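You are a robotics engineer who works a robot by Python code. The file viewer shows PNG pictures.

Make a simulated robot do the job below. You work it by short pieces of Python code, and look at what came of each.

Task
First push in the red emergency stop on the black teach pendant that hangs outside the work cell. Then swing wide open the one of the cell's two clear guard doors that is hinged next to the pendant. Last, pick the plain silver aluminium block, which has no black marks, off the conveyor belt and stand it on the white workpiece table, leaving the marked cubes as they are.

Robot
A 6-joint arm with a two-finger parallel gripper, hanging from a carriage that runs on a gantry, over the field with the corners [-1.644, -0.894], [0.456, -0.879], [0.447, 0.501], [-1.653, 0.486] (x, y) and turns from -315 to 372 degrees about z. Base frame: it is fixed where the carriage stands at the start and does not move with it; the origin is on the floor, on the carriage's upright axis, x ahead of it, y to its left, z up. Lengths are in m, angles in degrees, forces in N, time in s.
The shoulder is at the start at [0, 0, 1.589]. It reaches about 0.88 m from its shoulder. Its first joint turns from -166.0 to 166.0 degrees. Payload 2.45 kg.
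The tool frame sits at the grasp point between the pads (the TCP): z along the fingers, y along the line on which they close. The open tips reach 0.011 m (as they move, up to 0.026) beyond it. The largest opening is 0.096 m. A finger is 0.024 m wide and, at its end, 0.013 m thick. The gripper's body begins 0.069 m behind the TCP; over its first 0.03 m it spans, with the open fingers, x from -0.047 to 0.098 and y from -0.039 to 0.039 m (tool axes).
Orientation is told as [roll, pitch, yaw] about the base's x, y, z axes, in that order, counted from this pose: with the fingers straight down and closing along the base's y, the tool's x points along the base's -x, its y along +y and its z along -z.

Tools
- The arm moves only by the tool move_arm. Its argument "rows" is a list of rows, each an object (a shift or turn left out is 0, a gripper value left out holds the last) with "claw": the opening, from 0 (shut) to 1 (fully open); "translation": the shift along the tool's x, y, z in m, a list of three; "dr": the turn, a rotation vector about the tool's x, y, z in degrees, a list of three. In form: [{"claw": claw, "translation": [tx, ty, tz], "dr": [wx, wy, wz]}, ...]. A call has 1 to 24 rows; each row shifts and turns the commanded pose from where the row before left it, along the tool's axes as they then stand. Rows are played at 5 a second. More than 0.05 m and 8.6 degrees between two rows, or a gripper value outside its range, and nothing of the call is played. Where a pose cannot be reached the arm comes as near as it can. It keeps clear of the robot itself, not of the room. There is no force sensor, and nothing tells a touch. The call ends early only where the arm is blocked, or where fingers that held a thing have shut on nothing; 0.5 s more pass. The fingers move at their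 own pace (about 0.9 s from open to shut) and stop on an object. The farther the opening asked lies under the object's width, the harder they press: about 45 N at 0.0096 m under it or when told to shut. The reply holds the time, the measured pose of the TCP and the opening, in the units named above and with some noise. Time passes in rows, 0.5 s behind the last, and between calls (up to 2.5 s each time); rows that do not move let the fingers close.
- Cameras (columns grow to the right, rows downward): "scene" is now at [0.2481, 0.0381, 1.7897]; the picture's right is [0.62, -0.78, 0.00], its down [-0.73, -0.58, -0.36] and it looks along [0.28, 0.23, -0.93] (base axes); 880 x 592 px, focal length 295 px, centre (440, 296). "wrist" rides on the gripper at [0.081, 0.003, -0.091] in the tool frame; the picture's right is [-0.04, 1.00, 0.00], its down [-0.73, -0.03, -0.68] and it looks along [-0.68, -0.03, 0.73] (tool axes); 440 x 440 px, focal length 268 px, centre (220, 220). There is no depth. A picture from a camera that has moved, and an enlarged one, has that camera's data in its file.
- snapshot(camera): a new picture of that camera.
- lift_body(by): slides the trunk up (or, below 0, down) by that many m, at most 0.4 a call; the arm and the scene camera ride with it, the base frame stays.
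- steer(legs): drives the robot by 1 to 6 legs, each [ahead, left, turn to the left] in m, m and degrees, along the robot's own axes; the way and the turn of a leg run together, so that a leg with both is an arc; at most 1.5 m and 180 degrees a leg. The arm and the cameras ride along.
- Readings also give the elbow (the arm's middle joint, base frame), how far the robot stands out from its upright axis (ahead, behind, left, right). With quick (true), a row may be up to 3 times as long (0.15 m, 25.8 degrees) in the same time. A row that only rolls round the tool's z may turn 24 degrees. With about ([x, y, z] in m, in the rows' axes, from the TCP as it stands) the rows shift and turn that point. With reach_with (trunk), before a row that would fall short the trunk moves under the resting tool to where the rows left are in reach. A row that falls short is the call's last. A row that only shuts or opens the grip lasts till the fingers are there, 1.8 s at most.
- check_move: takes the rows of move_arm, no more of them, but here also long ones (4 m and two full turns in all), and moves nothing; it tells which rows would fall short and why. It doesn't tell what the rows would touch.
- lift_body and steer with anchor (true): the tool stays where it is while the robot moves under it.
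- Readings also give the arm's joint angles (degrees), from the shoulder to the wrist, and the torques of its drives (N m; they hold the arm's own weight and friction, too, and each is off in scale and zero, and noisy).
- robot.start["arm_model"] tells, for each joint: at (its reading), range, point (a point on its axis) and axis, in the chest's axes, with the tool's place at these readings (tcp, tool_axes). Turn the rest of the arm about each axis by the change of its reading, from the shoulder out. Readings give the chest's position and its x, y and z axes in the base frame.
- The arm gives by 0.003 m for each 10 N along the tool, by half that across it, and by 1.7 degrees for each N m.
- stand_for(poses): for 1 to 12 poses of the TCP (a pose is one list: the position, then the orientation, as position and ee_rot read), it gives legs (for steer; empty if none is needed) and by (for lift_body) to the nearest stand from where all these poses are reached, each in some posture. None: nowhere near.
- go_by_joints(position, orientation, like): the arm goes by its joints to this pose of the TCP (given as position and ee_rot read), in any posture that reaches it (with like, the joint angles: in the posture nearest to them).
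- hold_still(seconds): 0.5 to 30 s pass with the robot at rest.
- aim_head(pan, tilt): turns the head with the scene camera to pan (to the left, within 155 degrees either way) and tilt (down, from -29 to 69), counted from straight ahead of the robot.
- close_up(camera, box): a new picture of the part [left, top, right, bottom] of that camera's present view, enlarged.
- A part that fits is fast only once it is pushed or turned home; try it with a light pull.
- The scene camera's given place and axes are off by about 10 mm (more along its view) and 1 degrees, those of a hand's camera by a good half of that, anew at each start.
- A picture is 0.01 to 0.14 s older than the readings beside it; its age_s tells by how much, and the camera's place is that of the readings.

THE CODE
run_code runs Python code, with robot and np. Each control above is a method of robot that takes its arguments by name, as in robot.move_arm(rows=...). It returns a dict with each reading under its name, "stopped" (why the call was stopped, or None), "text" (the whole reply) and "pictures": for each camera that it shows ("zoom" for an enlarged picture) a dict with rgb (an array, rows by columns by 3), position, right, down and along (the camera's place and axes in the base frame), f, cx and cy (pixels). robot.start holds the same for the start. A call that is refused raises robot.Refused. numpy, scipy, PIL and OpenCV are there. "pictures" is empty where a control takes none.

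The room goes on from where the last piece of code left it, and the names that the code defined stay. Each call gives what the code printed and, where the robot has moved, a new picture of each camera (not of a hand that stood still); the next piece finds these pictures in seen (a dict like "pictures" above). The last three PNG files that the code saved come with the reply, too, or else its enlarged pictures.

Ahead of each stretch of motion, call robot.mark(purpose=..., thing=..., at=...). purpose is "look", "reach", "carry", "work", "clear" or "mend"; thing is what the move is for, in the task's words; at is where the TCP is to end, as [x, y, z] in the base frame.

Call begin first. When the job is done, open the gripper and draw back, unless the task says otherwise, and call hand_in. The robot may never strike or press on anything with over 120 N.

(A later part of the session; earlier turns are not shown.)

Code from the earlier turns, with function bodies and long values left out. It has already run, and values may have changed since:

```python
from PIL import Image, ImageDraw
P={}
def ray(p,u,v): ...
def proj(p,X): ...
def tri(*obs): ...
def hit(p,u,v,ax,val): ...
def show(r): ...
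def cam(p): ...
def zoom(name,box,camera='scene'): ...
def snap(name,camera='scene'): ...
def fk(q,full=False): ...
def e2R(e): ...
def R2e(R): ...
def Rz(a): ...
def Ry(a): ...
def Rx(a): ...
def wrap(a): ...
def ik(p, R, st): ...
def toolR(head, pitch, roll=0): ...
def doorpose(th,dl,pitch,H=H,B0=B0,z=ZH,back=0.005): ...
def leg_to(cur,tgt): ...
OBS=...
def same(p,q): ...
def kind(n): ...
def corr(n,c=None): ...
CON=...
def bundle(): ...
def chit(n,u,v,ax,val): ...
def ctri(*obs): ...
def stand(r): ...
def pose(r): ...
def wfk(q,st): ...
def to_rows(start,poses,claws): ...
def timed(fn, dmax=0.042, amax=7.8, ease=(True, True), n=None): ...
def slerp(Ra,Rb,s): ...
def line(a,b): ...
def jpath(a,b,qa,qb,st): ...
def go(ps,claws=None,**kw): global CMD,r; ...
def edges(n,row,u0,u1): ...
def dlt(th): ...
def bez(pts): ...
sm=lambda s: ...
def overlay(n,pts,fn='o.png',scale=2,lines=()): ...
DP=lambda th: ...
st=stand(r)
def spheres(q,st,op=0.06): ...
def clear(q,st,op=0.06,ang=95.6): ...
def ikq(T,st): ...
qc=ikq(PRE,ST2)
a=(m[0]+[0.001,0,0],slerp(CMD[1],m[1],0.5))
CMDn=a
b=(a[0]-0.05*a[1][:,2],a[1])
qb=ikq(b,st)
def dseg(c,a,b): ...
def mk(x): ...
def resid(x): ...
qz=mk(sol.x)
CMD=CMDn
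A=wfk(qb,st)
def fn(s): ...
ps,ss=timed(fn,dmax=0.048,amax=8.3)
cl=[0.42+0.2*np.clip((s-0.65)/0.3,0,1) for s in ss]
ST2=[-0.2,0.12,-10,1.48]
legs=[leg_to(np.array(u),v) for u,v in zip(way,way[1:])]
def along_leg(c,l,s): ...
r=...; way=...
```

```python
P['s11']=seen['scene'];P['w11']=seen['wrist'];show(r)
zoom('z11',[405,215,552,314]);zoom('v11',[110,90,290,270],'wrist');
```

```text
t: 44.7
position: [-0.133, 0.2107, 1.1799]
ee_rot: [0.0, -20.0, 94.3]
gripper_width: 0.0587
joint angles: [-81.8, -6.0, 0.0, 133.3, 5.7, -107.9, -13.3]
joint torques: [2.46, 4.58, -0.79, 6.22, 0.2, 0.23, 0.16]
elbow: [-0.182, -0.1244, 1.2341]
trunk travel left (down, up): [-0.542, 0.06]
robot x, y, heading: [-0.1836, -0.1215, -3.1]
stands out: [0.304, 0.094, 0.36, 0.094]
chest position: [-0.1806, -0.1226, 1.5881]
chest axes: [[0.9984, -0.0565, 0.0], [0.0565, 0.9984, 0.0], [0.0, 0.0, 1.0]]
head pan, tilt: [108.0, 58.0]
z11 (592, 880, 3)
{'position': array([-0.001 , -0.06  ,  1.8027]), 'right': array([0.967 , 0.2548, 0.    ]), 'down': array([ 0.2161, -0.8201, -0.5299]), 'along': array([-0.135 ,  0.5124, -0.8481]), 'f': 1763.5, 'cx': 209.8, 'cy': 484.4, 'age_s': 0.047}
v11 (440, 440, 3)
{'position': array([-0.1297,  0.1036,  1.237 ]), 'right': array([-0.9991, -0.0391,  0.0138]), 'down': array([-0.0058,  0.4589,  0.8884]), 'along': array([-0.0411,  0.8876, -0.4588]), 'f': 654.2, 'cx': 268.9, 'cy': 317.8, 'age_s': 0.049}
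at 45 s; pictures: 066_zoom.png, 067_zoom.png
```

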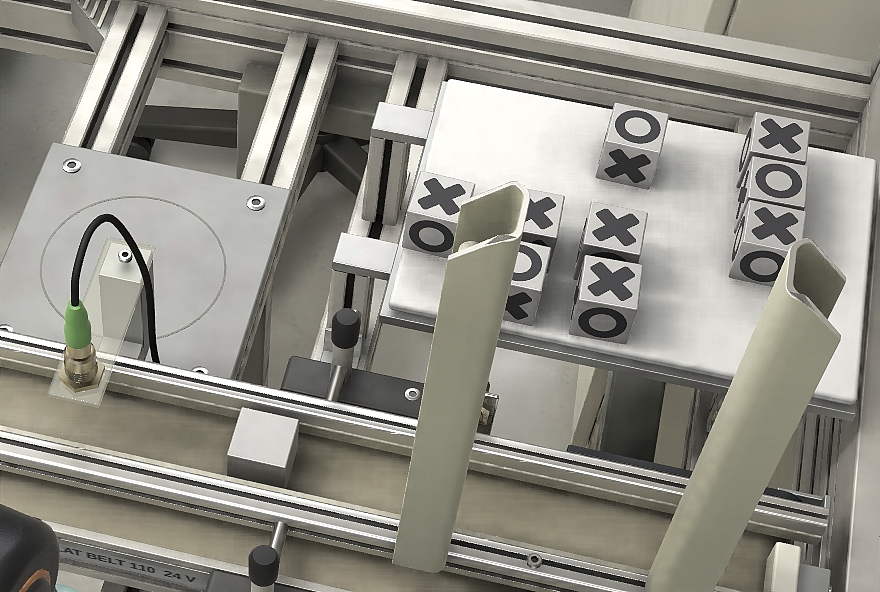

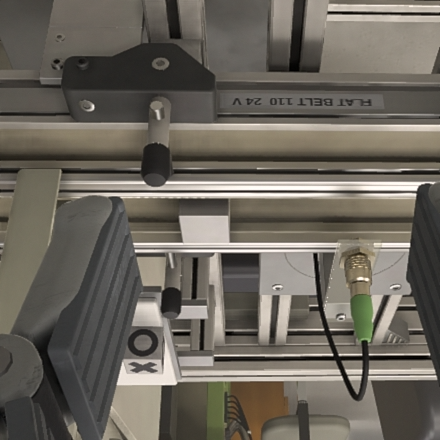

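```python
new=dict(bBL=[('z11',241,407),('v11',230,242)],bBR=[('z11',298,420),('v11',183,242)],bFR=[('z11',286,469),('v11',179,215)],bFL=[('z11',227,455),('v11',229,215)],
c1=[('z11',441,195),('v11',143,366)],c7=[('z11',780,136)],c8=[('z11',778,181)],c9=[('z11',774,227)],tBL=[('z11',443,79),('v11',177,385)],ps1=[('z11',255,203),('v11',277,287)],ps2=[('z11',71,165),('v11',395,287)],cl1=[('v11',87,106)])
for k,v in new.items(): OBS[k]+=v
OBS['c6']=[('z11',638,127),('z1e',502,204)];OBS['c4']=[('z11',611,282),('z1e',445,345)];OBS['c5']=[('z11',616,227),('z1e',462,294)]
OBS['c1f']=[('z11',431,236),('z1e',304,276),('z3d',472,227),('v11',143,342)]
OBS['knob']=[('z11',263,554),('z1a',377,455),('z3d',285,471),('v11',154,179)]
OBS['knob2']=[('z11',346,316),('v11',170,312)]
OBS['pA']=[('z11',447,259),('z1e',184,342),('z3d',383,160)]
OBS['s1t']=[('z11',75,303),('z3d',141,264),('v11',364,340)]
OBS['sb']=[('z11',124,255),('z3d',207,247),('v11',340,316)]
OBS['tFL']=[('z11',387,306),('z1e',262,335)]
CON+=[('c6','c1',2,.001),('c4','c1',2,.001),('bBL','bFR',2,.0005),('bBR','bFR',2,.0005),('bFL','bFR',2,.0005),('tFL','tBL',2,.001)]
X,SD=bundle()
for n in ('bBL','bBR','bFR','bFL','c1','c1f','c6','tBL','tFL','knob','knob2','pA','s1t','sb','gapB','hlT'): print(n,X[n],SD[n])
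st=stand(r);q=np.array(r['joint angles']);l=leg_to(np.array(st[:3]),ST2[:3]);print(l)
for s in (0.2,0.4,0.6,0.8,1):
    u=along_leg(st,l,s)+[1.589];print(np.round(u,3),wfk(q,u)[0],clear(q,u)[:3])
print(wfk(q,ST2)[0],clear(q,ST2)[:6])
```

```text
cost 20.955092625893144 {'s': array([ 0.0106,  0.0022,  0.0062,  0.0041, -0.002 , -0.0076]), 'w': array([-0.0019, -0.0001, -0.0015, -0.0031,  0.0048,  0.0047])} [0.0007 0.0008 0.001  0.001  0.0009 0.001  0.0014 0.0019 0.0022 0.0033
 0.0026 0.0049]
bad {('hcT', 'z1b'): array([-1.3, -2.8]), ('hcT', 'z3b'): array([1. , 5.8]), ('hcB', 'z1b'): array([2.6, 2.3]), ('tFL', 'z11'): array([2.9, 0.9]), ('tFL', 'z1e'): array([-3.1, -1.7])}
bBL [-0.1214  0.5005  0.9722] [0.0011 0.0015 0.002 ]
bBR [-0.0879  0.5005  0.9723] [0.0011 0.0015 0.002 ]
bFR [-0.0873  0.4671  0.9723] [0.0011 0.0014 0.002 ]
bFL [-0.1209  0.4672  0.9722] [0.0011 0.0014 0.002 ]
c1 [-0.0406  0.6588  1.0026] [0.0012 0.0022 0.0024]
c1f [-0.0413  0.6406  0.9864] [0.0012 0.0028 0.0031]
c6 [0.0641 0.7444 1.0027] [0.0014 0.0026 0.0026]
tBL [-0.0597  0.7906  0.9667] [0.0016 0.0043 0.0043]
tFL [-0.0554  0.5977  0.9666] [0.0023 0.0035 0.0044]
knob [-0.0816  0.393   1.0027] [0.0011 0.002  0.0028]
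knob2 [-0.0751  0.5589  0.9991] [0.0014 0.0036 0.0037]
pA [-0.0176  0.4263  1.224 ] [0.0011 0.002  0.0028]
s1t [-0.2095  0.4836  1.0588] [0.0015 0.0027 0.0029]
sb [-0.2107  0.5703  0.9965] [0.0017 0.0035 0.0036]
gapB [-0.2477  0.2818  0.8651] [0.0038 0.0035 0.0073]
hlT [-0.2929  0.2789  1.6303] [0.002  0.0014 0.0014]
[-0.04726374409607348, 0.23888498766522384, -6.761055233187041]
[-0.187 -0.074 -4.591  1.589] [-0.1328  0.2582  1.1801] [('ldoor', 'finger', 0.062), ('ldoor', 'hand', 0.077), ('door', 'head', 0.09)]
[-0.192 -0.026 -5.943  1.589] [-0.13    0.3053  1.1801] [('ldoor', 'finger', 0.06), ('ldoor', 'hand', 0.068), ('ldoor', 'fore', 0.083)]
[-0.196  0.023 -7.296  1.589] [-0.126   0.3523  1.1801] [('ldoor', 'fore', 0.07), ('ldoor', 'hand', 0.072), ('ldoor', 'finger', 0.081)]
[-0.198  0.071 -8.648  1.589] [-0.121   0.3992  1.1801] [('postA', 'finger', 0.051), ('ldoor', 'fore', 0.058), ('postA', 'hand', 0.069)]
[ -0.2     0.12  -10.      1.589] [-0.1149  0.4459  1.1801] [('postA', 'finger', 0.037), ('ldoor', 'fore', 0.045), ('top', 'head', 0.048)]
[-0.1149  0.4459  1.0711] [('sens1', 'finger', 0.028), ('postA', 'finger', 0.037), ('ldoor', 'fore', 0.045), ('lhandle', 'trunk', 0.046), ('postA', 'hand', 0.047), ('top', 'head', 0.054)]
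at 45 s; pictures: none, as the robot has not moved
```

```python
robot.mark(purpose='reach',thing='plain silver aluminium block',at=[-0.1044,0.481,0.974])
r=robot.steer(legs=[l]);show(r);st=stand(r);q=np.array(r['joint angles']);print(st,clear(q,st[:3]+[1.48])[:6])
```

```text
t: 46.6
position: [-0.1152, 0.4461, 1.1806]
ee_rot: [0.1, -20.1, 87.8]
gripper_width: 0.0587
joint angles: [-81.8, -6.0, 0.0, 133.3, 5.6, -107.9, -13.3]
joint torques: [2.4, 4.41, -0.98, 6.15, 0.22, 0.28, 0.17]
elbow: [-0.2004, 0.1206, 1.23]
trunk travel left (down, up): [-0.542, 0.06]
robot x, y, heading: [-0.1978, 0.1237, -9.7]
stands out: [0.304, 0.094, 0.36, 0.094]
chest position: [-0.1984, 0.1199, 1.5886]
chest axes: [[0.9852, -0.1712, 0.0], [0.1712, 0.9852, 0.0], [0.0, 0.0, 1.0]]
head pan, tilt: [108.0, 58.0]
[-0.1984, 0.1199, np.float64(-9.857952961260313), 1.5886] [('sens1', 'finger', 0.029), ('postA', 'finger', 0.036), ('postA', 'hand', 0.046), ('ldoor', 'fore', 0.046), ('lhandle', 'trunk', 0.047), ('top', 'head', 0.054)]
at 47 s; pictures: scene, wrist
```

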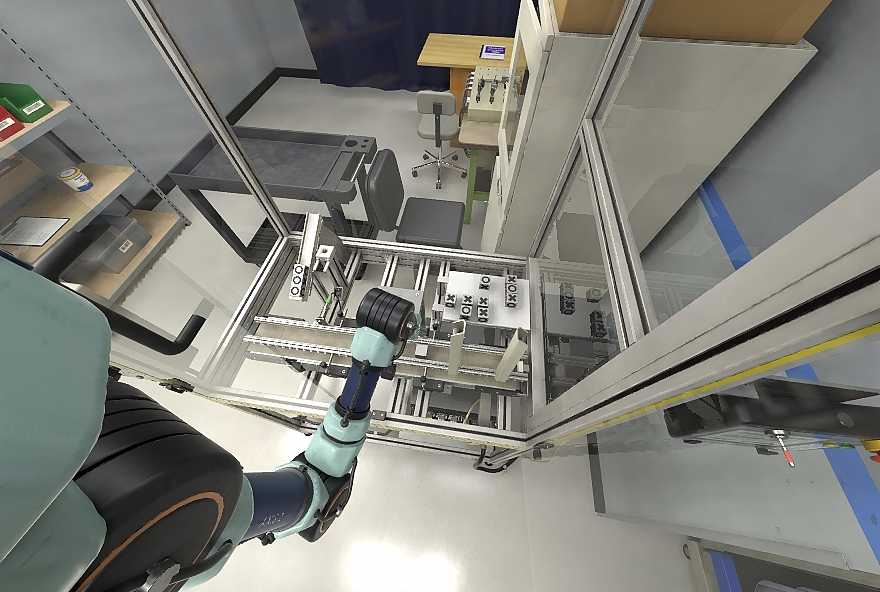

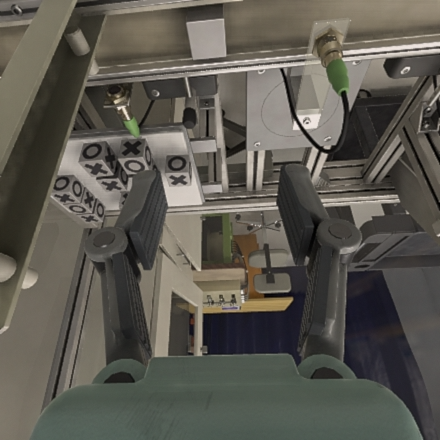

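```python
P['s12']=seen['scene'];P['w12']=seen['wrist']
zoom('z12',[395,262,542,361]);zoom('v12',[110,0,330,220],'wrist')
robot.mark(purpose='reach',thing='plain silver aluminium block',at=[-0.1044,0.481,0.974])
r=robot.lift_body(by=-0.108);show(r);st=stand(r)
```

```text
z12 (592, 880, 3)
{'position': array([-0.0132,  0.1619,  1.8027]), 'right': array([0.9899, 0.1418, 0.    ]), 'down': array([ 0.1203, -0.8396, -0.5298]), 'along': array([-0.0751,  0.5244, -0.8481]), 'f': 1763.5, 'cx': 269.6, 'cy': 203.3, 'age_s': 0.034}
v12 (440, 440, 3)
{'position': array([-0.1226,  0.3401,  1.2366]), 'right': array([-0.9971,  0.0756,  0.0125]), 'down': array([0.0457, 0.4552, 0.8892]), 'along': array([ 0.0615,  0.8872, -0.4573]), 'f': 535.3, 'cx': 220.0, 'cy': 440.0, 'age_s': 0.037}
t: 48.5
position: [-0.1145, 0.4466, 1.0722]
ee_rot: [0.1, -20.1, 87.8]
gripper_width: 0.0587
joint angles: [-81.8, -5.9, 0.0, 133.4, 5.7, -108.1, -13.2]
joint torques: [2.46, 4.42, -1.12, 5.64, 0.2, 0.3, 0.14]
elbow: [-0.2013, 0.1163, 1.1258]
trunk travel left (down, up): [-0.434, 0.168]
robot x, y, heading: [-0.1979, 0.1242, -9.7]
stands out: [0.304, 0.094, 0.36, 0.094]
chest position: [-0.1997, 0.1206, 1.4793]
chest axes: [[0.9852, -0.1713, 0.0], [0.1713, 0.9852, 0.0], [0.0, 0.0, 1.0]]
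head pan, tilt: [108.0, 58.0]
at 49 s; pictures: scene, wrist, 070_zoom.png, 071_zoom.png
```

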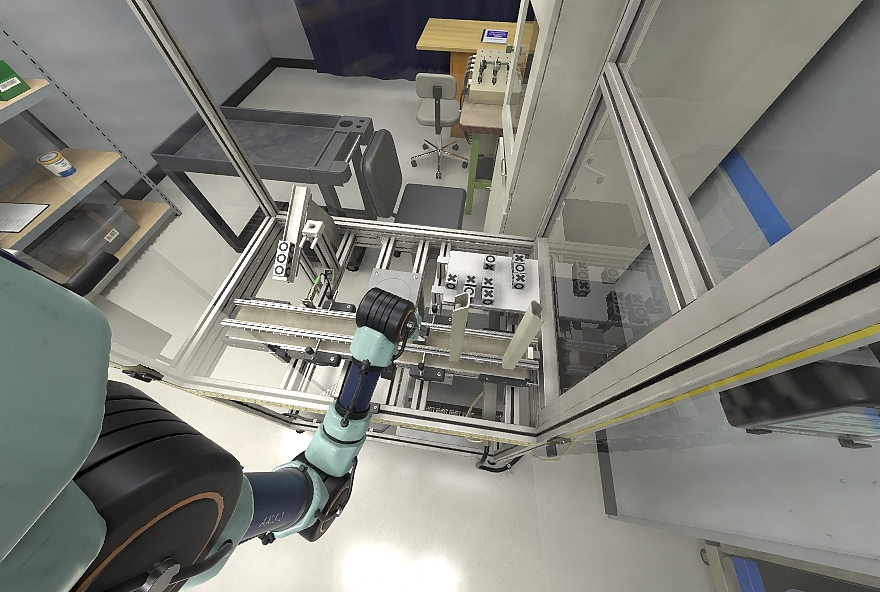

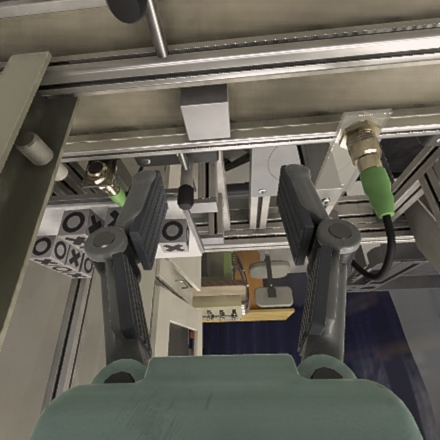

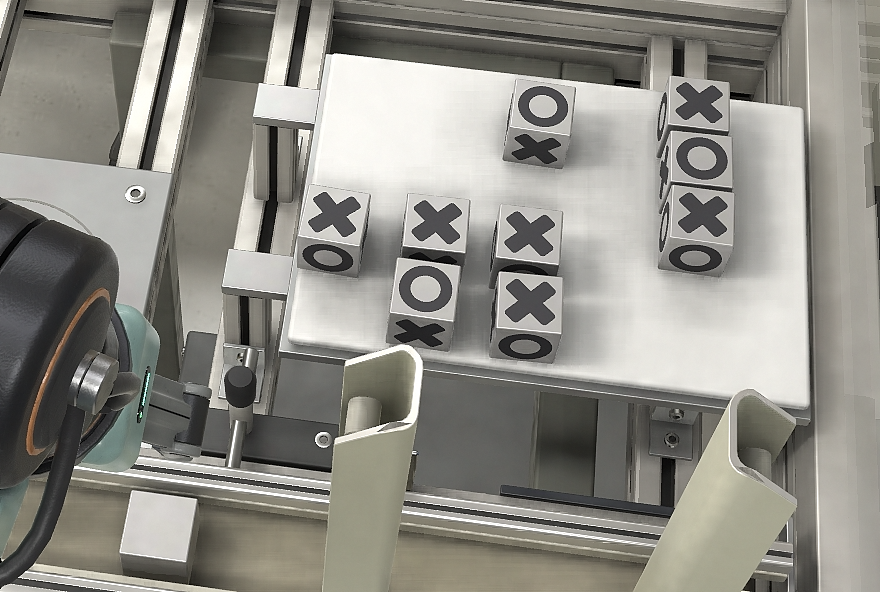

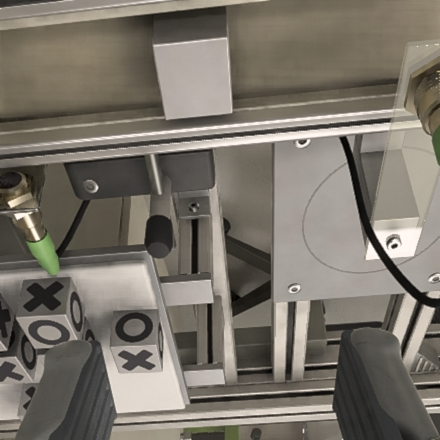

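```python
P['w13']=seen['wrist'];P['s13']=seen['scene']
new=dict(bBL=[('z12',131,490),('v12',232,112),('w13',230,137)],bBR=[('z12',196,499),('v12',165,118),('w13',190,141)],bFR=[('z12',187,562),('v12',152,43),('w13',180,105)],bFL=[('z12',120,552),('v12',226,37),('w13',227,101)],
c1=[('z12',336,216),('v12',137,360),('w13',174,248)],c1f=[('z12',328,258),('v12',134,327),('w13',172,230)],c2=[('z12',426,290),('v12',48,333)],c3=[('z12',436,224)],c4=[('z12',530,303)],c5=[('z12',529,235)],c6=[('z12',543,106)],c7=[('z12',699,103)],c8=[('z12',701,159)],c9=[('z12',701,214)],tBL=[('z12',328,53),('v12',188,409)],ps1=[('z12',135,194),('v12',294,288)],knob2=[('z12',239,377),('v12',159,246)],sb=[('v12',393,243)])
for k,v in new.items(): OBS[k]+=v
OBS['tFL']=[('z11',387,306),('z12',288,342),('v12',151,263)]
X,SD=bundle()
for n in ('bBL','bBR','bFR','bFL','c1','c1f','c6','tBL','tFL','knob','knob2','pA'): print(n,X[n],SD[n])
BC=np.mean([X[n] for n in ('bBL','bBR','bFR','bFL')],axis=0);print(BC)
print('cube c6 front edge',chit('z12',570,137,2,X['c6'][2]),chit('z12',509,129,2,X['c6'][2]))
y6=chit('z12',570,137,2,X['c6'][2])[1];print('foot',chit('z12',564,167,1,y6))
print('block back right foot',chit('z12',199,523,1,X['bBR'][1]),chit('z3d',344,408,1,X['bBR'][1]),chit('z11',299,449,1,X['bBR'][1]))
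zoom('v13',[140,50,270,180],'wrist');
Image.fromarray(P['z10']['rgb']).crop((255,350,365,440)).resize((880,720),Image.BICUBIC).save('b.png')
Image.fromarray(P['z1e']['rgb']).crop((60,400,170,500)).resize((880,800),Image.BICUBIC).save('c.png')
```

```text
cost 31.252243557479602 {'s': array([ 0.0107,  0.0024,  0.0061,  0.0046, -0.002 , -0.0076]), 'w': array([-0.002 , -0.0002, -0.0026, -0.004 ,  0.0043,  0.0096])} [0.0007 0.0008 0.0009 0.0009 0.0008 0.0009 0.001  0.0015 0.0013 0.0022
 0.0018 0.0034]
bad {('hcT', 'z1b'): array([-1.3, -2.9]), ('hcT', 'z3b'): array([1. , 6.1]), ('hcB', 'z1b'): array([2.5, 2.2]), ('tFL', 'v12'): array([-6.6, -1.8])}
bBL [-0.1211  0.5005  0.973 ] [0.0009 0.001  0.0016]
bBR [-0.0879  0.5006  0.973 ] [0.0009 0.001  0.0016]
bFR [-0.0872  0.4668  0.973 ] [0.0008 0.0009 0.0016]
bFL [-0.1205  0.467   0.9729] [0.0009 0.001  0.0016]
c1 [-0.0401  0.6575  1.0042] [0.001  0.0016 0.0018]
c1f [-0.0411  0.6401  0.9875] [0.001  0.0017 0.002 ]
c6 [0.0641 0.7437 1.0043] [0.0012 0.0019 0.0021]
tBL [-0.0598  0.7889  0.9692] [0.0012 0.0028 0.003 ]
tFL [-0.057   0.597   0.9691] [0.0013 0.0022 0.0031]
knob [-0.0816  0.3933  1.0025] [0.0011 0.0021 0.0029]
knob2 [-0.0751  0.5571  1.0002] [0.001  0.0019 0.0027]
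pA [-0.0176  0.4263  1.2244] [0.001  0.002  0.0027]
[-0.1042  0.4837  0.973 ]
cube c6 front edge [0.08   0.7256 1.0043] [0.0468 0.7259 1.0043]
foot [0.081  0.7256 0.9748]
block back right foot [-0.088   0.5006  0.9409] [-0.0891  0.5006  0.9418] [-0.0863  0.5006  0.9436]
v13 (440, 440, 3)
{'position': array([-0.1232,  0.34  ,  1.1301]), 'right': array([-0.9969,  0.077 ,  0.0136]), 'down': array([0.0472, 0.4556, 0.889 ]), 'along': array([ 0.0621,  0.8869, -0.4578]), 'f': 905.9, 'cx': 270.8, 'cy': 575.4, 'age_s': 0.021}
at 49 s; pictures: b.png, c.png
```

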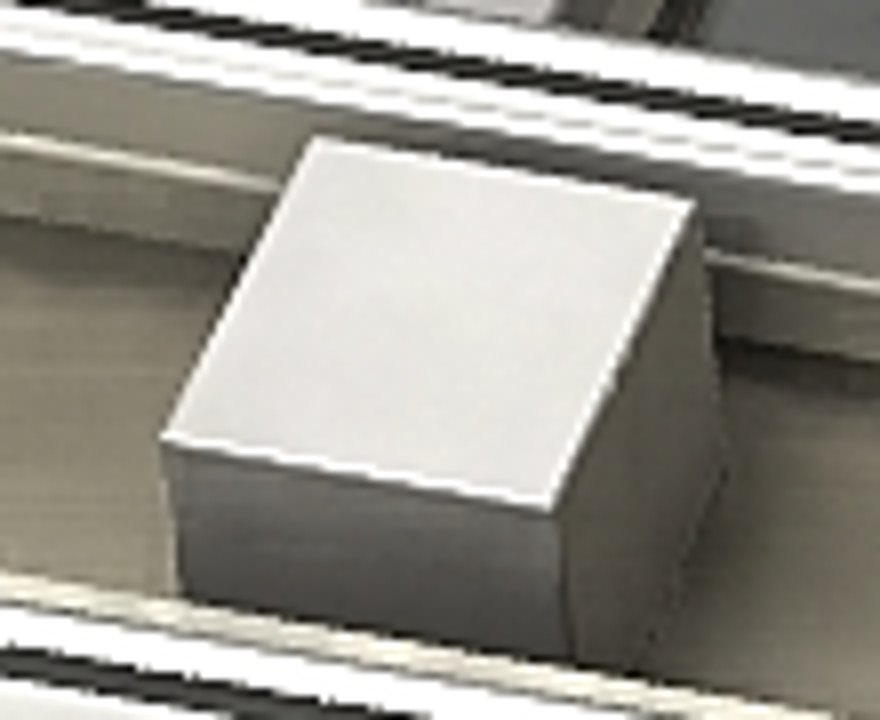

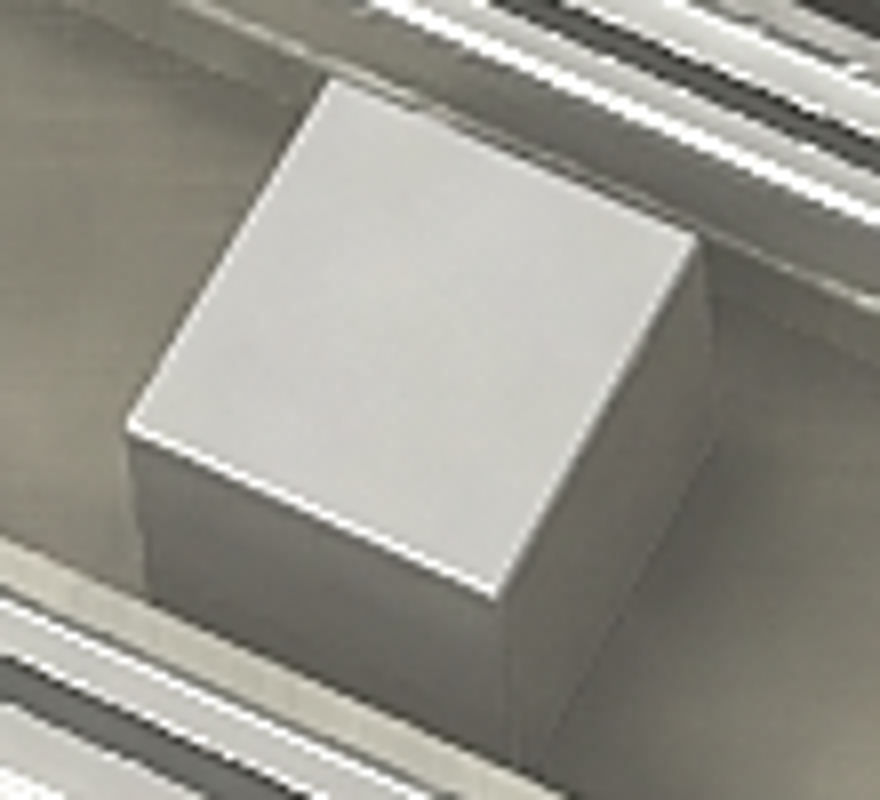

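```python
print('clamp',ctri(('z12',257,84),('z11',379,102),('z1e',303,144)))
PIT=77
G=(np.array([BC[0],BC[1]-0.003,0.973]),toolR(90.6,PIT));PL=(np.array([-0.023,0.737,1.004]),toolR(76,PIT))
cb=bez([G[0],G[0]+[0,0,0.09],G[0]+[0,0.0,0.115],PL[0]+[-0.01,-0.03,0.085],PL[0]+[0,0,0.075],PL[0]+[0,0,0.012]])
carry=lambda s:(cb(s),toolR(90.6-14.6*sm(np.clip((s-0.15)/0.65,0,1)),PIT-7*np.sin(np.pi*np.clip((s-0.04)/0.8,0,1))))
for s in np.linspace(0,1,13):
    T=carry(s);q=ikq(T,st);print(T[0],q.round(),clear(q,st,0.034)[:3])
CMD=pose(r);a=CMD
ab=bez([a[0],G[0]+[0,-0.008,0.06],G[0]+[0,-0.002,0.03],G[0]])
ps,ss=timed(lambda s:(ab(s),slerp(a[1],G[1],sm(min(1,s/0.7)))),dmax=0.022,amax=4)
for T in ps: print(T[0],ikq(T,st).round())
print(robot.check_move(rows=to_rows(CMD,ps+[carry(s) for s in np.linspace(0.1,1,10)]+[PL],[None]*30))['text'])
```

```text
clamp (array([-0.099 ,  0.7718,  0.9538]), [0.0006, 0.0004, 0.0003])
[-0.1042  0.4807  0.973 ] [-83.  -2.   0. 111.   4. -97. -17.] [('knob', 'cam', 0.016), ('knob', 'hand', 0.033), ('postA', 'hand', 0.034)]
[-0.1038  0.4819  1.0062] [ -82.   -1.    0.  116.    4. -102.  -17.] [('postA', 'hand', 0.033), ('postA', 'fore', 0.037), ('sens1', 'hand', 0.038)]
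[-0.1016  0.4889  1.0317] [ -82.    0.    0.  119.    5. -104.  -16.] [('postA', 'hand', 0.031), ('postA', 'fore', 0.035), ('postA', 'finger', 0.041)]
[-0.0967  0.5046  1.0507] [ -82.    3.    0.  120.    6. -105.  -15.] [('postA', 'hand', 0.027), ('postA', 'fore', 0.032), ('ldoor', 'fore', 0.041)]
[-0.0888  0.5296  1.0641] [ -82.    7.    0.  117.    5. -105.  -13.] [('postA', 'hand', 0.022), ('postA', 'fore', 0.03), ('ldoor', 'fore', 0.04)]
[-0.0785  0.5622  1.0728] [ -82.   12.    0.  112.    4. -104.  -11.] [('postA', 'hand', 0.026), ('postA', 'fore', 0.03), ('ldoor', 'fore', 0.039)]
[-0.0667  0.5995  1.0772] [ -83.   18.    0.  104.    3. -103.   -8.] [('postA', 'fore', 0.028), ('ldoor', 'fore', 0.036), ('postA', 'cam', 0.039)]
[-0.0546  0.6378  1.0777] [ -83.   25.    0.   94.    2. -100.   -6.] [('postA', 'fore', 0.027), ('ldoor', 'upper', 0.038), ('ldoor', 'fore', 0.043)]
[-0.0433  0.6733  1.0744] [-84.  31.   0.  82.   1. -97.  -4.] [('postA', 'fore', 0.027), ('ldoor', 'upper', 0.039), ('lhandle', 'trunk', 0.045)]
[-0.034   0.7026  1.0671] [-84.  38.   0.  70.   1. -93.  -2.] [('postA', 'fore', 0.026), ('ldoor', 'upper', 0.037), ('lhandle', 'trunk', 0.045)]
[-0.0275  0.7231  1.0555] [-84.  44.   0.  57.   0. -88.  -2.] [('postA', 'fore', 0.028), ('ldoor', 'upper', 0.039), ('lhandle', 'trunk', 0.045)]
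[-0.0239  0.7341  1.0388] [-84.  47.   0.  49.   0. -82.  -2.] [('postA', 'fore', 0.026), ('ldoor', 'upper', 0.039), ('lhandle', 'trunk', 0.045)]
[-0.023  0.737  1.016] [-84.  48.   0.  42.   0. -77.  -2.] [('postA', 'fore', 0.025), ('ldoor', 'upper', 0.038), ('lhandle', 'trunk', 0.045)]
[-0.1128  0.4509  1.0655] [ -82.   -6.    0.  132.    6. -107.  -14.]
[-0.1098  0.459   1.0516] [ -82.   -5.    0.  128.    6. -105.  -14.]
[-0.1069  0.4676  1.0334] [ -82.   -3.    0.  123.    5. -105.  -15.]
[-0.1051  0.4742  1.0142] [ -82.   -1.    0.  118.    4. -104.  -16.]
[-0.1043  0.4784  0.9943] [ -83.   -1.    0.  114.    4. -101.  -17.]
[-0.1042  0.4802  0.9801] [-83.  -2.   0. 112.   4. -98. -17.]
[-0.1042  0.4807  0.973 ] [-83.  -2.   0. 111.   4. -97. -17.]
every row is in reach
at 49 s; pictures: scene, wrist
```

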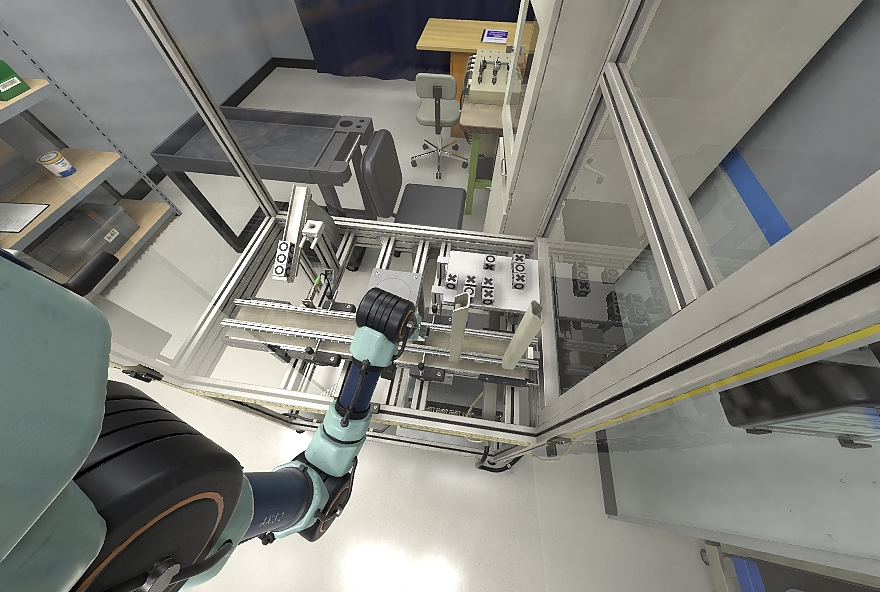

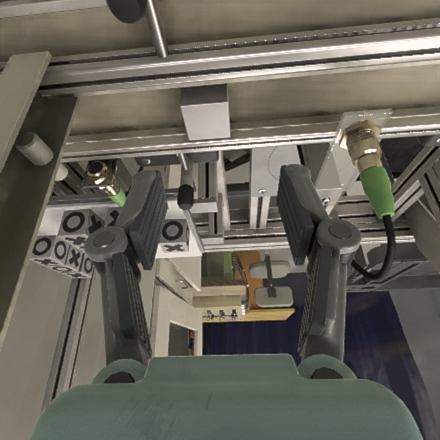

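```python
robot.mark(purpose='reach',thing='plain silver aluminium block',at=[float(x) for x in G[0]])
go(ps+[G],[0.61]*len(ps)+[0.22]);print(stand(r))
```

```text
stopped None
t: 51.9
position: [-0.1031, 0.48, 0.9725]
ee_rot: [0.1, -13.1, 90.4]
gripper_width: 0.0338
joint angles: [-82.6, -2.0, 0.0, 110.6, 4.0, -96.2, -16.8]
joint torques: [2.78, 6.31, -0.82, 6.95, 0.17, 0.08, 0.1]
elbow: [-0.1917, 0.1436, 1.1273]
err [ 0.0011 -0.0007 -0.0005] [ 0.0991  0.0983 -0.1774]
[-0.1997, 0.1206, np.float64(-9.863598048532424), 1.4793]
at 52 s; pictures: scene, wrist
```

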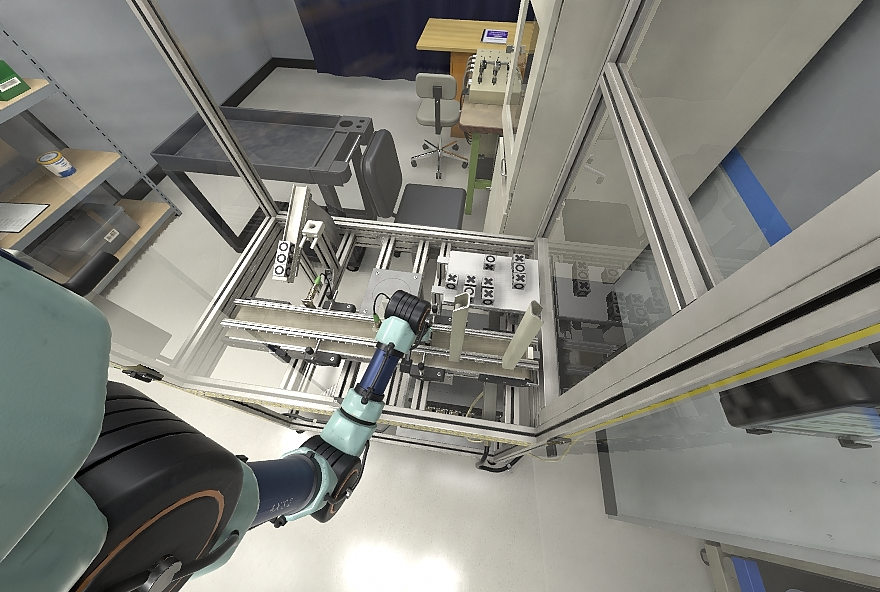

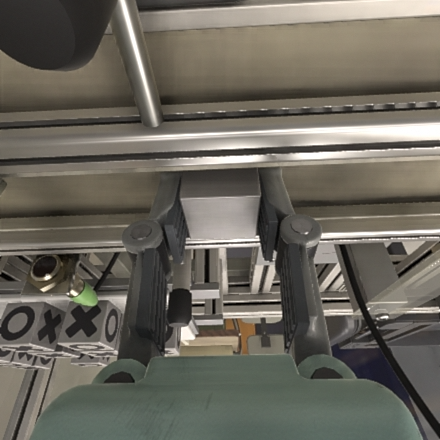

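```python
P['w14']=seen['wrist']
cb=bez([G[0],G[0]+[0,0,0.09],G[0]+[-0.018,0.0,0.115],PL[0]+[-0.018,-0.03,0.085],PL[0]+[0,0,0.075],PL[0]+[0,0,0.012]])
ps,ss=timed(carry,dmax=0.026,amax=4);print(len(ps))
robot.mark(purpose='carry',thing='plain silver aluminium block',at=[float(x) for x in PL[0]])
go(ps);print(stand(r));zoom('z15',[410,225,557,324]);zoom('v15',[90,60,330,300],'wrist');
```

```text
16
stopped None
t: 55.6
position: [-0.0225, 0.734, 1.0149]
ee_rot: [0.2, -13.1, 75.9]
gripper_width: 0.0338
joint angles: [-83.6, 47.6, 0.0, 42.1, 0.7, -76.6, -2.4]
joint torques: [2.97, 20.86, -0.75, 7.26, 0.17, 0.08, 0.13]
elbow: [-0.1181, 0.3968, 1.2707]
err [ 0.0005 -0.003  -0.0011] [ 0.1443  0.1647 -0.0548]
[-0.1997, 0.1205, np.float64(-9.863598048532424), 1.4793]
z15 (592, 880, 3)
{'position': array([-0.0132,  0.1623,  1.6947]), 'right': array([0.9899, 0.1417, 0.    ]), 'down': array([ 0.1202, -0.8396, -0.5298]), 'along': array([-0.0751,  0.5244, -0.8481]), 'f': 1763.5, 'cx': 179.9, 'cy': 424.6, 'age_s': 0.041}
v15 (440, 440, 3)
{'position': array([-0.0501,  0.6397,  1.0852]), 'right': array([-0.9598,  0.2802,  0.0115]), 'down': array([0.1664, 0.5363, 0.8274]), 'along': array([ 0.2256,  0.7961, -0.5614]), 'f': 490.7, 'cx': 238.3, 'cy': 293.3, 'age_s': 0.043}
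at 56 s; pictures: scene, wrist, 080_zoom.png, 081_zoom.png
```

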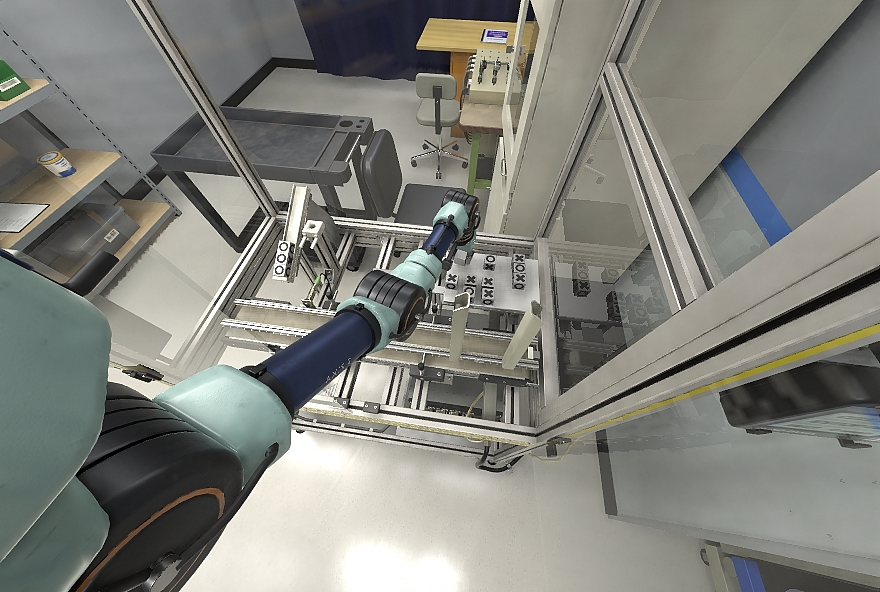

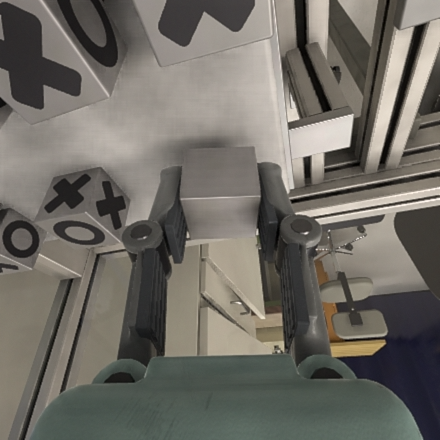

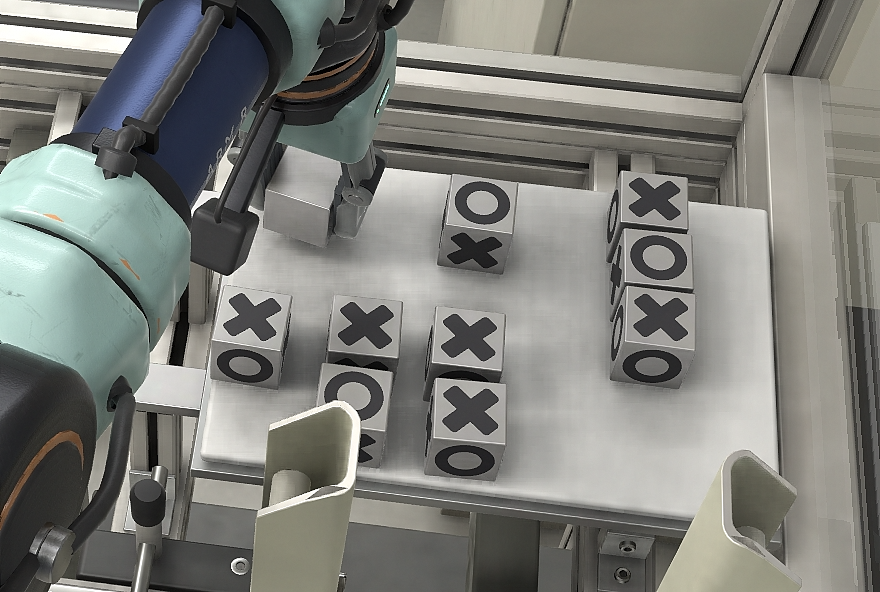

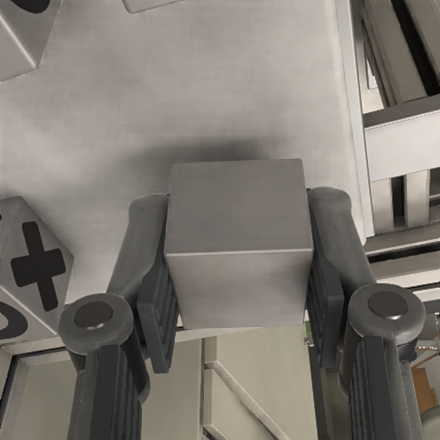

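```python
print('top',ctri(('v15',312,250),('z15',265,188)),ctri(('v15',163,251),('z15',329,210)))
print('bot',ctri(('v15',302,158),('z15',262,226)),ctri(('v15',172,163),('z15',324,247)))
for t,b_ in (((282,349),(277,389)),((212,337),(210,378)),((502,447),(494,481)),((511,235),(504,274))):
    T=chit('z15',*t,2,1.0042);print(T,chit('z15',*b_,1,T[1]))
P['w15']=seen['wrist']
print('c6',ctri(('w15',80,232),('z15',482,202)))
```

```text
top (array([-0.0426,  0.7257,  1.017 ]), [0.0008, 0.0008]) (array([-0.0104,  0.7154,  1.0178]), [0.0009, 0.0009])
bot (array([-0.0431,  0.7239,  0.9889]), [0.0008, 0.0008]) (array([-0.0111,  0.7144,  0.9902]), [0.0006, 0.0006])
[-0.0241  0.6408  1.0042] [-0.0247  0.6408  0.9698]
[-0.0577  0.6427  1.0042] [-0.058   0.6427  0.9692]
[0.0814 0.602  1.0042] [0.0824 0.602  0.9739]
[0.0793 0.7255 1.0042] [0.0808 0.7255 0.9728]
c6 (array([0.0641, 0.7425, 1.0049]), [0.0009, 0.0009])
at 56 s; pictures: none, as the robot has not moved
```

```python
a=CMD;ps=[(a[0]+d,a[1]) for d in ([0.002,0.002,-0.006],[0.003,0.003,-0.012],[0.003,0.003,-0.016],[0.003,0.003,-0.0185])]
robot.mark(purpose='carry',thing='plain silver aluminium block',at=[float(x) for x in ps[-1][0]])
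go(ps);zoom('z16',[410,225,557,324]);zoom('v16',[90,60,330,300],'wrist');
```

```text
stopped None
t: 56.8
position: [-0.0208, 0.7389, 0.9995]
ee_rot: [-0.3, -13.1, 76.1]
gripper_width: 0.0338
joint angles: [-83.6, 50.1, 0.0, 34.1, 0.4, -71.2, -2.4]
joint torques: [1.9, 17.21, -0.87, 4.55, 0.22, 0.05, 0.27]
elbow: [-0.1182, 0.402, 1.2819]
err [-0.0008 -0.0011  0.002 ] [ 0.0266 -0.3077  0.0323]
z16 (592, 880, 3)
{'position': array([-0.0132,  0.1624,  1.6948]), 'right': array([0.9899, 0.1417, 0.0001]), 'down': array([ 0.1202, -0.8395, -0.53  ]), 'along': array([-0.075 ,  0.5246, -0.848 ]), 'f': 1763.5, 'cx': 179.9, 'cy': 424.6, 'age_s': 0.027}
v16 (440, 440, 3)
{'position': array([-0.0484,  0.6425,  1.0698]), 'right': array([-0.9602,  0.2795,  0.0059]), 'down': array([0.1615, 0.5374, 0.8277]), 'along': array([ 0.2282,  0.7956, -0.5611]), 'f': 490.7, 'cx': 238.3, 'cy': 293.3, 'age_s': 0.029}
at 57 s; pictures: scene, wrist, 084_zoom.png, 085_zoom.png
```

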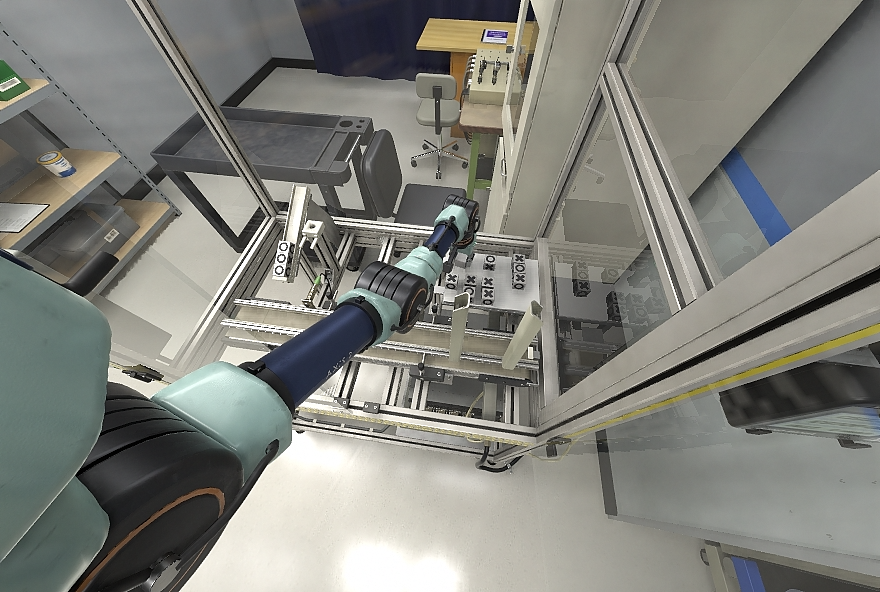

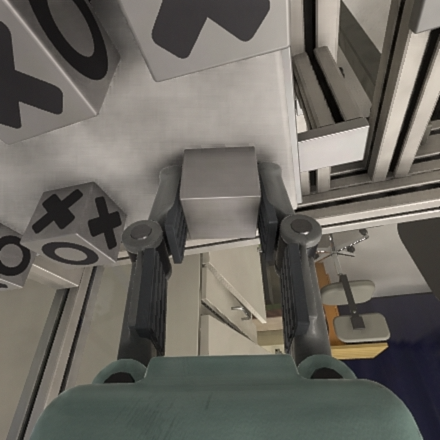

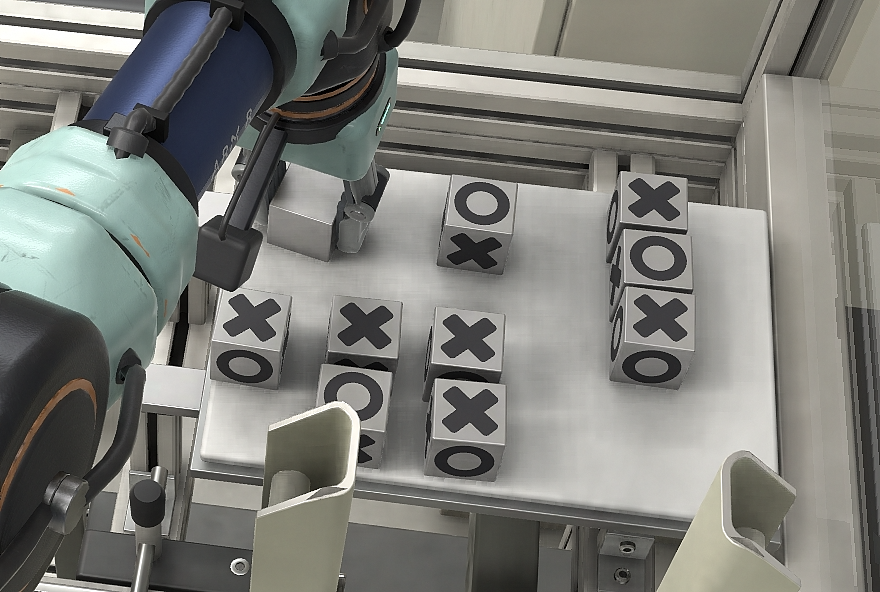

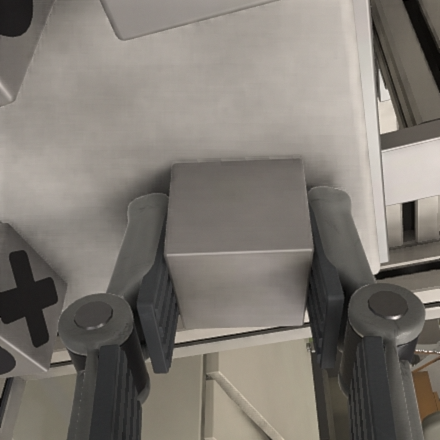

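```python
a=CMD;E=np.array([-0.115,0.446,1.09])
rb=bez([a[0],a[0]+[0,-0.002,0.075],a[0]+[-0.018,-0.03,0.10],E+[0.012,0.08,0],E])
ret=lambda s:(rb(s),toolR(76,PIT-11*sm(np.clip((s-0.12)/0.8,0,1))))
ps,ss=timed(ret,dmax=0.033,amax=4)
mins=[]
for T in ps:
    q=ikq(T,st);c=clear(q,st,0.056);mins.append(c[0][2]);print(T[0],q.round(),c[:2])
ps=[a]+ps;chk=robot.check_move(rows=to_rows(CMD,ps,[0.58]*len(ps)))['text'];print(chk)
if min(mins)>0.018 and 'every row' in chk:
    robot.mark(purpose='clear',thing='plain silver aluminium block',at=[float(x) for x in E])
    go(ps,[0.58]*len(ps));zoom('z17',[410,225,557,324])
```

```text
[-0.0202  0.7393  1.0102] [-84.  49.   0.  38.   1. -74.  -2.] [('postA', 'fore', 0.025), ('ldoor', 'upper', 0.039)]
[-0.0226  0.7341  1.035 ] [-84.  47.   0.  48.   1. -82.  -2.] [('postA', 'fore', 0.025), ('ldoor', 'upper', 0.039)]
[-0.0303  0.7163  1.0598] [-84.  41.   0.  62.   1. -90.  -2.] [('postA', 'fore', 0.028), ('ldoor', 'upper', 0.038)]
[-0.0409  0.69    1.0741] [-84.  35.   0.  76.   0. -95.  -2.] [('postA', 'fore', 0.03), ('ldoor', 'upper', 0.036)]
[-0.0517  0.661   1.0818] [-84.  29.   0.  88.   0. -99.  -1.] [('postA', 'fore', 0.032), ('ldoor', 'upper', 0.036)]
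[-0.0624  0.6313  1.0862] [ -85.   24.    0.   97.    0. -102.   -1.] [('ldoor', 'upper', 0.036), ('postA', 'fore', 0.036)]
[-0.0726  0.6012  1.0887] [ -85.   18.    0.  106.    0. -103.   -1.] [('ldoor', 'fore', 0.031), ('ldoor', 'upper', 0.035)]
[-0.0825  0.5709  1.09  ] [ -85.   13.    0.  113.    0. -105.   -1.] [('ldoor', 'fore', 0.032), ('ldoor', 'upper', 0.037)]
[-0.0918  0.5404  1.0905] [ -85.    8.    0.  120.    0. -105.   -0.] [('ldoor', 'fore', 0.032), ('postA', 'hand', 0.039)]
[-0.1006  0.5097  1.0905] [ -85.    3.    0.  127.    0. -106.   -0.] [('ldoor', 'fore', 0.033), ('sens1', 'finger', 0.036)]
[-0.1085  0.4788  1.0902] [ -85.   -2.    0.  132.    0. -106.   -0.] [('sens1', 'finger', 0.029), ('ldoor', 'fore', 0.034)]
[-0.1131  0.457   1.09  ] [ -85.   -6.    0.  136.    0. -106.   -0.] [('sens1', 'finger', 0.026), ('ldoor', 'fore', 0.035)]
[-0.115  0.446  1.09 ] [ -85.   -7.    0.  138.    0. -106.   -1.] [('sens1', 'finger', 0.029), ('ldoor', 'fore', 0.036)]
every row is in reach
stopped None
t: 60.4
position: [-0.1169, 0.4432, 1.0882]
ee_rot: [-0.1, -24.1, 76.0]
gripper_width: 0.0562
joint angles: [-85.5, -8.0, 0.0, 137.8, 0.1, -105.8, -0.3]
joint torques: [2.88, 4.55, -1.19, 5.82, 0.12, 0.24, 0.11]
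elbow: [-0.2017, 0.1084, 1.1239]
err [-0.0019 -0.0028 -0.0018] [ 0.0749 -0.1128 -0.0408]
z17 (592, 880, 3)
{'position': array([-0.0132,  0.1623,  1.6947]), 'right': array([0.9899, 0.1417, 0.    ]), 'down': array([ 0.1202, -0.8396, -0.5297]), 'along': array([-0.0751,  0.5244, -0.8482]), 'f': 1763.5, 'cx': 179.9, 'cy': 424.6, 'age_s': 0.035}
at 60 s; pictures: scene, wrist, 089_zoom.png
```

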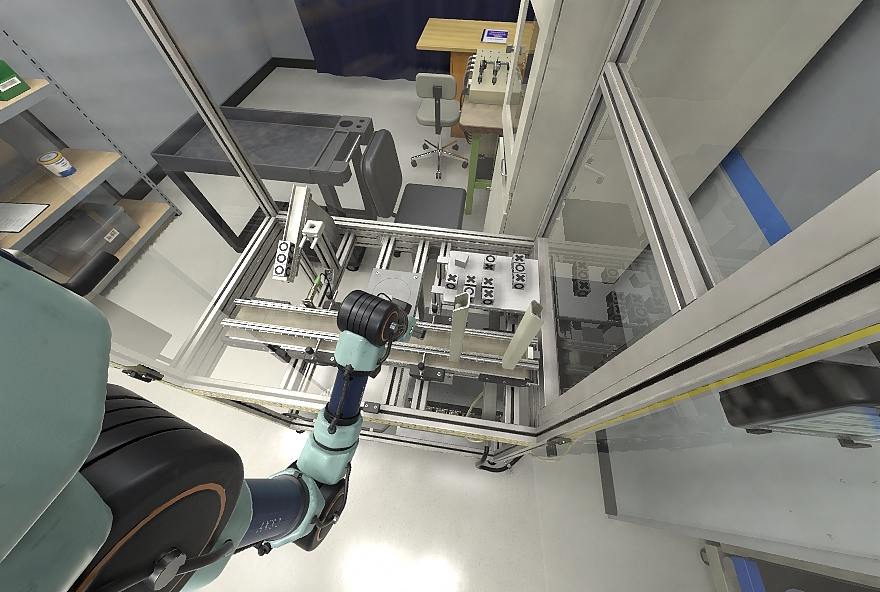

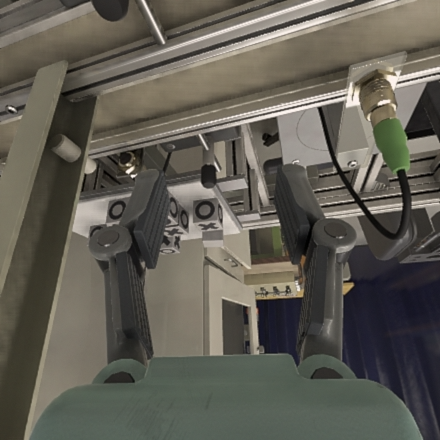

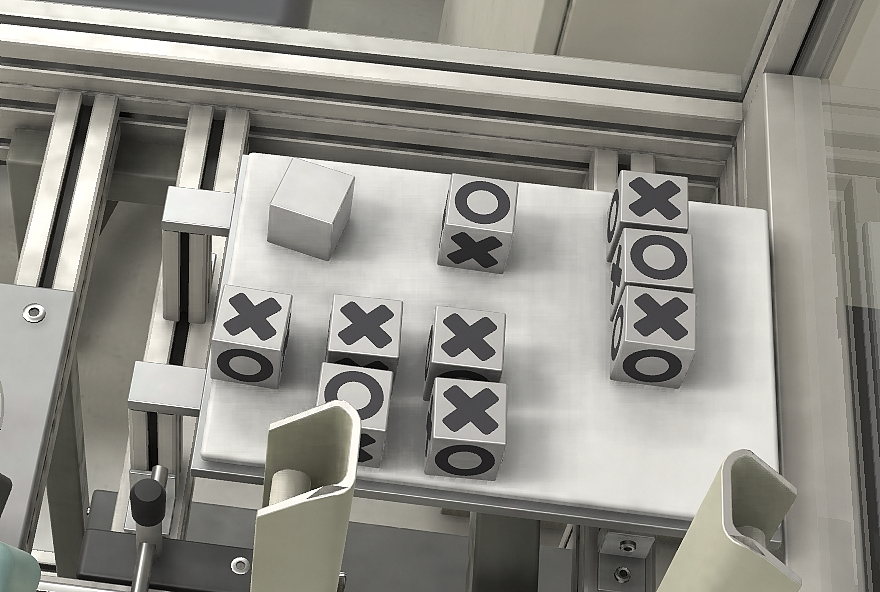

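```python
st=stand(r);q=np.array(r['joint angles']);l=leg_to(np.array(st[:3]),[st[0],st[1]-0.29,st[2]])
c=[clear(q,along_leg(st,l,s)+[st[3]],0.056)[0] for s in np.linspace(0,1,12)];print(c)
if min(x[2] for x in c)>0.02:
    robot.mark(purpose='clear',thing='work cell',at=[-0.117,0.153,1.088])
    r=robot.steer(legs=[l]);show(r)
    u,v=proj(corr('s11'),X['es'])
    snap('s18');u,v=proj(corr('s18'),[0.42,0.27,1.39]);print(u,v)
    zoom('z18',[int(min(u-110,660)),int(v-74),int(min(u+110,880)),int(v+74)])
    u,v=proj(corr('s18'),[0.0,0.62,0.98]);zoom('z18b',[int(u-80),int(v-54),int(u+80),int(v+54)])
```

```text
[('sens1', 'finger', 0.027), ('ldoor', 'fore', 0.043), ('ldoor', 'fore', 0.051), ('ldoor', 'fore', 0.058), ('ldoor', 'hand', 0.063), ('ldoor', 'hand', 0.068), ('ldoor', 'finger', 0.073), ('ldoor', 'finger', 0.075), ('ldoor', 'finger', 0.083), ('ldoor', 'finger', 0.097), ('door', 'head', 0.112), ('door', 'head', 0.115)]
t: 62.6
position: [-0.1173, 0.1501, 1.089]
ee_rot: [-0.1, -23.8, 76.2]
gripper_width: 0.0562
joint angles: [-85.5, -7.8, 0.0, 137.6, 0.0, -105.9, -0.2]
joint torques: [2.45, 3.89, -0.87, 5.84, 0.08, 0.37, 0.17]
elbow: [-0.1991, -0.1847, 1.1252]
trunk travel left (down, up): [-0.435, 0.167]
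robot x, y, heading: [-0.1991, -0.1753, -9.7]
stands out: [0.304, 0.094, 0.357, 0.094]
chest position: [-0.1979, -0.1737, 1.4809]
chest axes: [[0.9861, -0.1662, 0.0], [0.1662, 0.9861, 0.0], [0.0, 0.0, 1.0]]
head pan, tilt: [108.0, 58.0]
{'position': array([-0.0125, -0.131 ,  1.6947]), 'right': array([0.9892, 0.1468, 0.    ]), 'down': array([ 0.1245, -0.8389, -0.5298]), 'along': array([-0.0778,  0.5241, -0.8481]), 'f': 294.9, 'cx': 440.0, 'cy': 296.0, 'age_s': 0.043}
768.913827446437 214.83391832614564
z18 (592, 880, 3)
{'position': array([-0.0125, -0.131 ,  1.6947]), 'right': array([0.9892, 0.1468, 0.    ]), 'down': array([ 0.1245, -0.8389, -0.5298]), 'along': array([-0.0778,  0.5241, -0.8481]), 'f': 1179.6, 'cx': -872.0, 'cy': 624.0, 'age_s': 0.043}
z18b (592, 880, 3)
{'position': array([-0.0125, -0.131 ,  1.6947]), 'right': array([0.9892, 0.1468, 0.    ]), 'down': array([ 0.1245, -0.8389, -0.5298]), 'along': array([-0.0778,  0.5241, -0.8481]), 'f': 1616.5, 'cx': 253.6, 'cy': 701.6, 'age_s': 0.043}
at 63 s; pictures: scene, wrist, 093_zoom.png, 094_zoom.png
```

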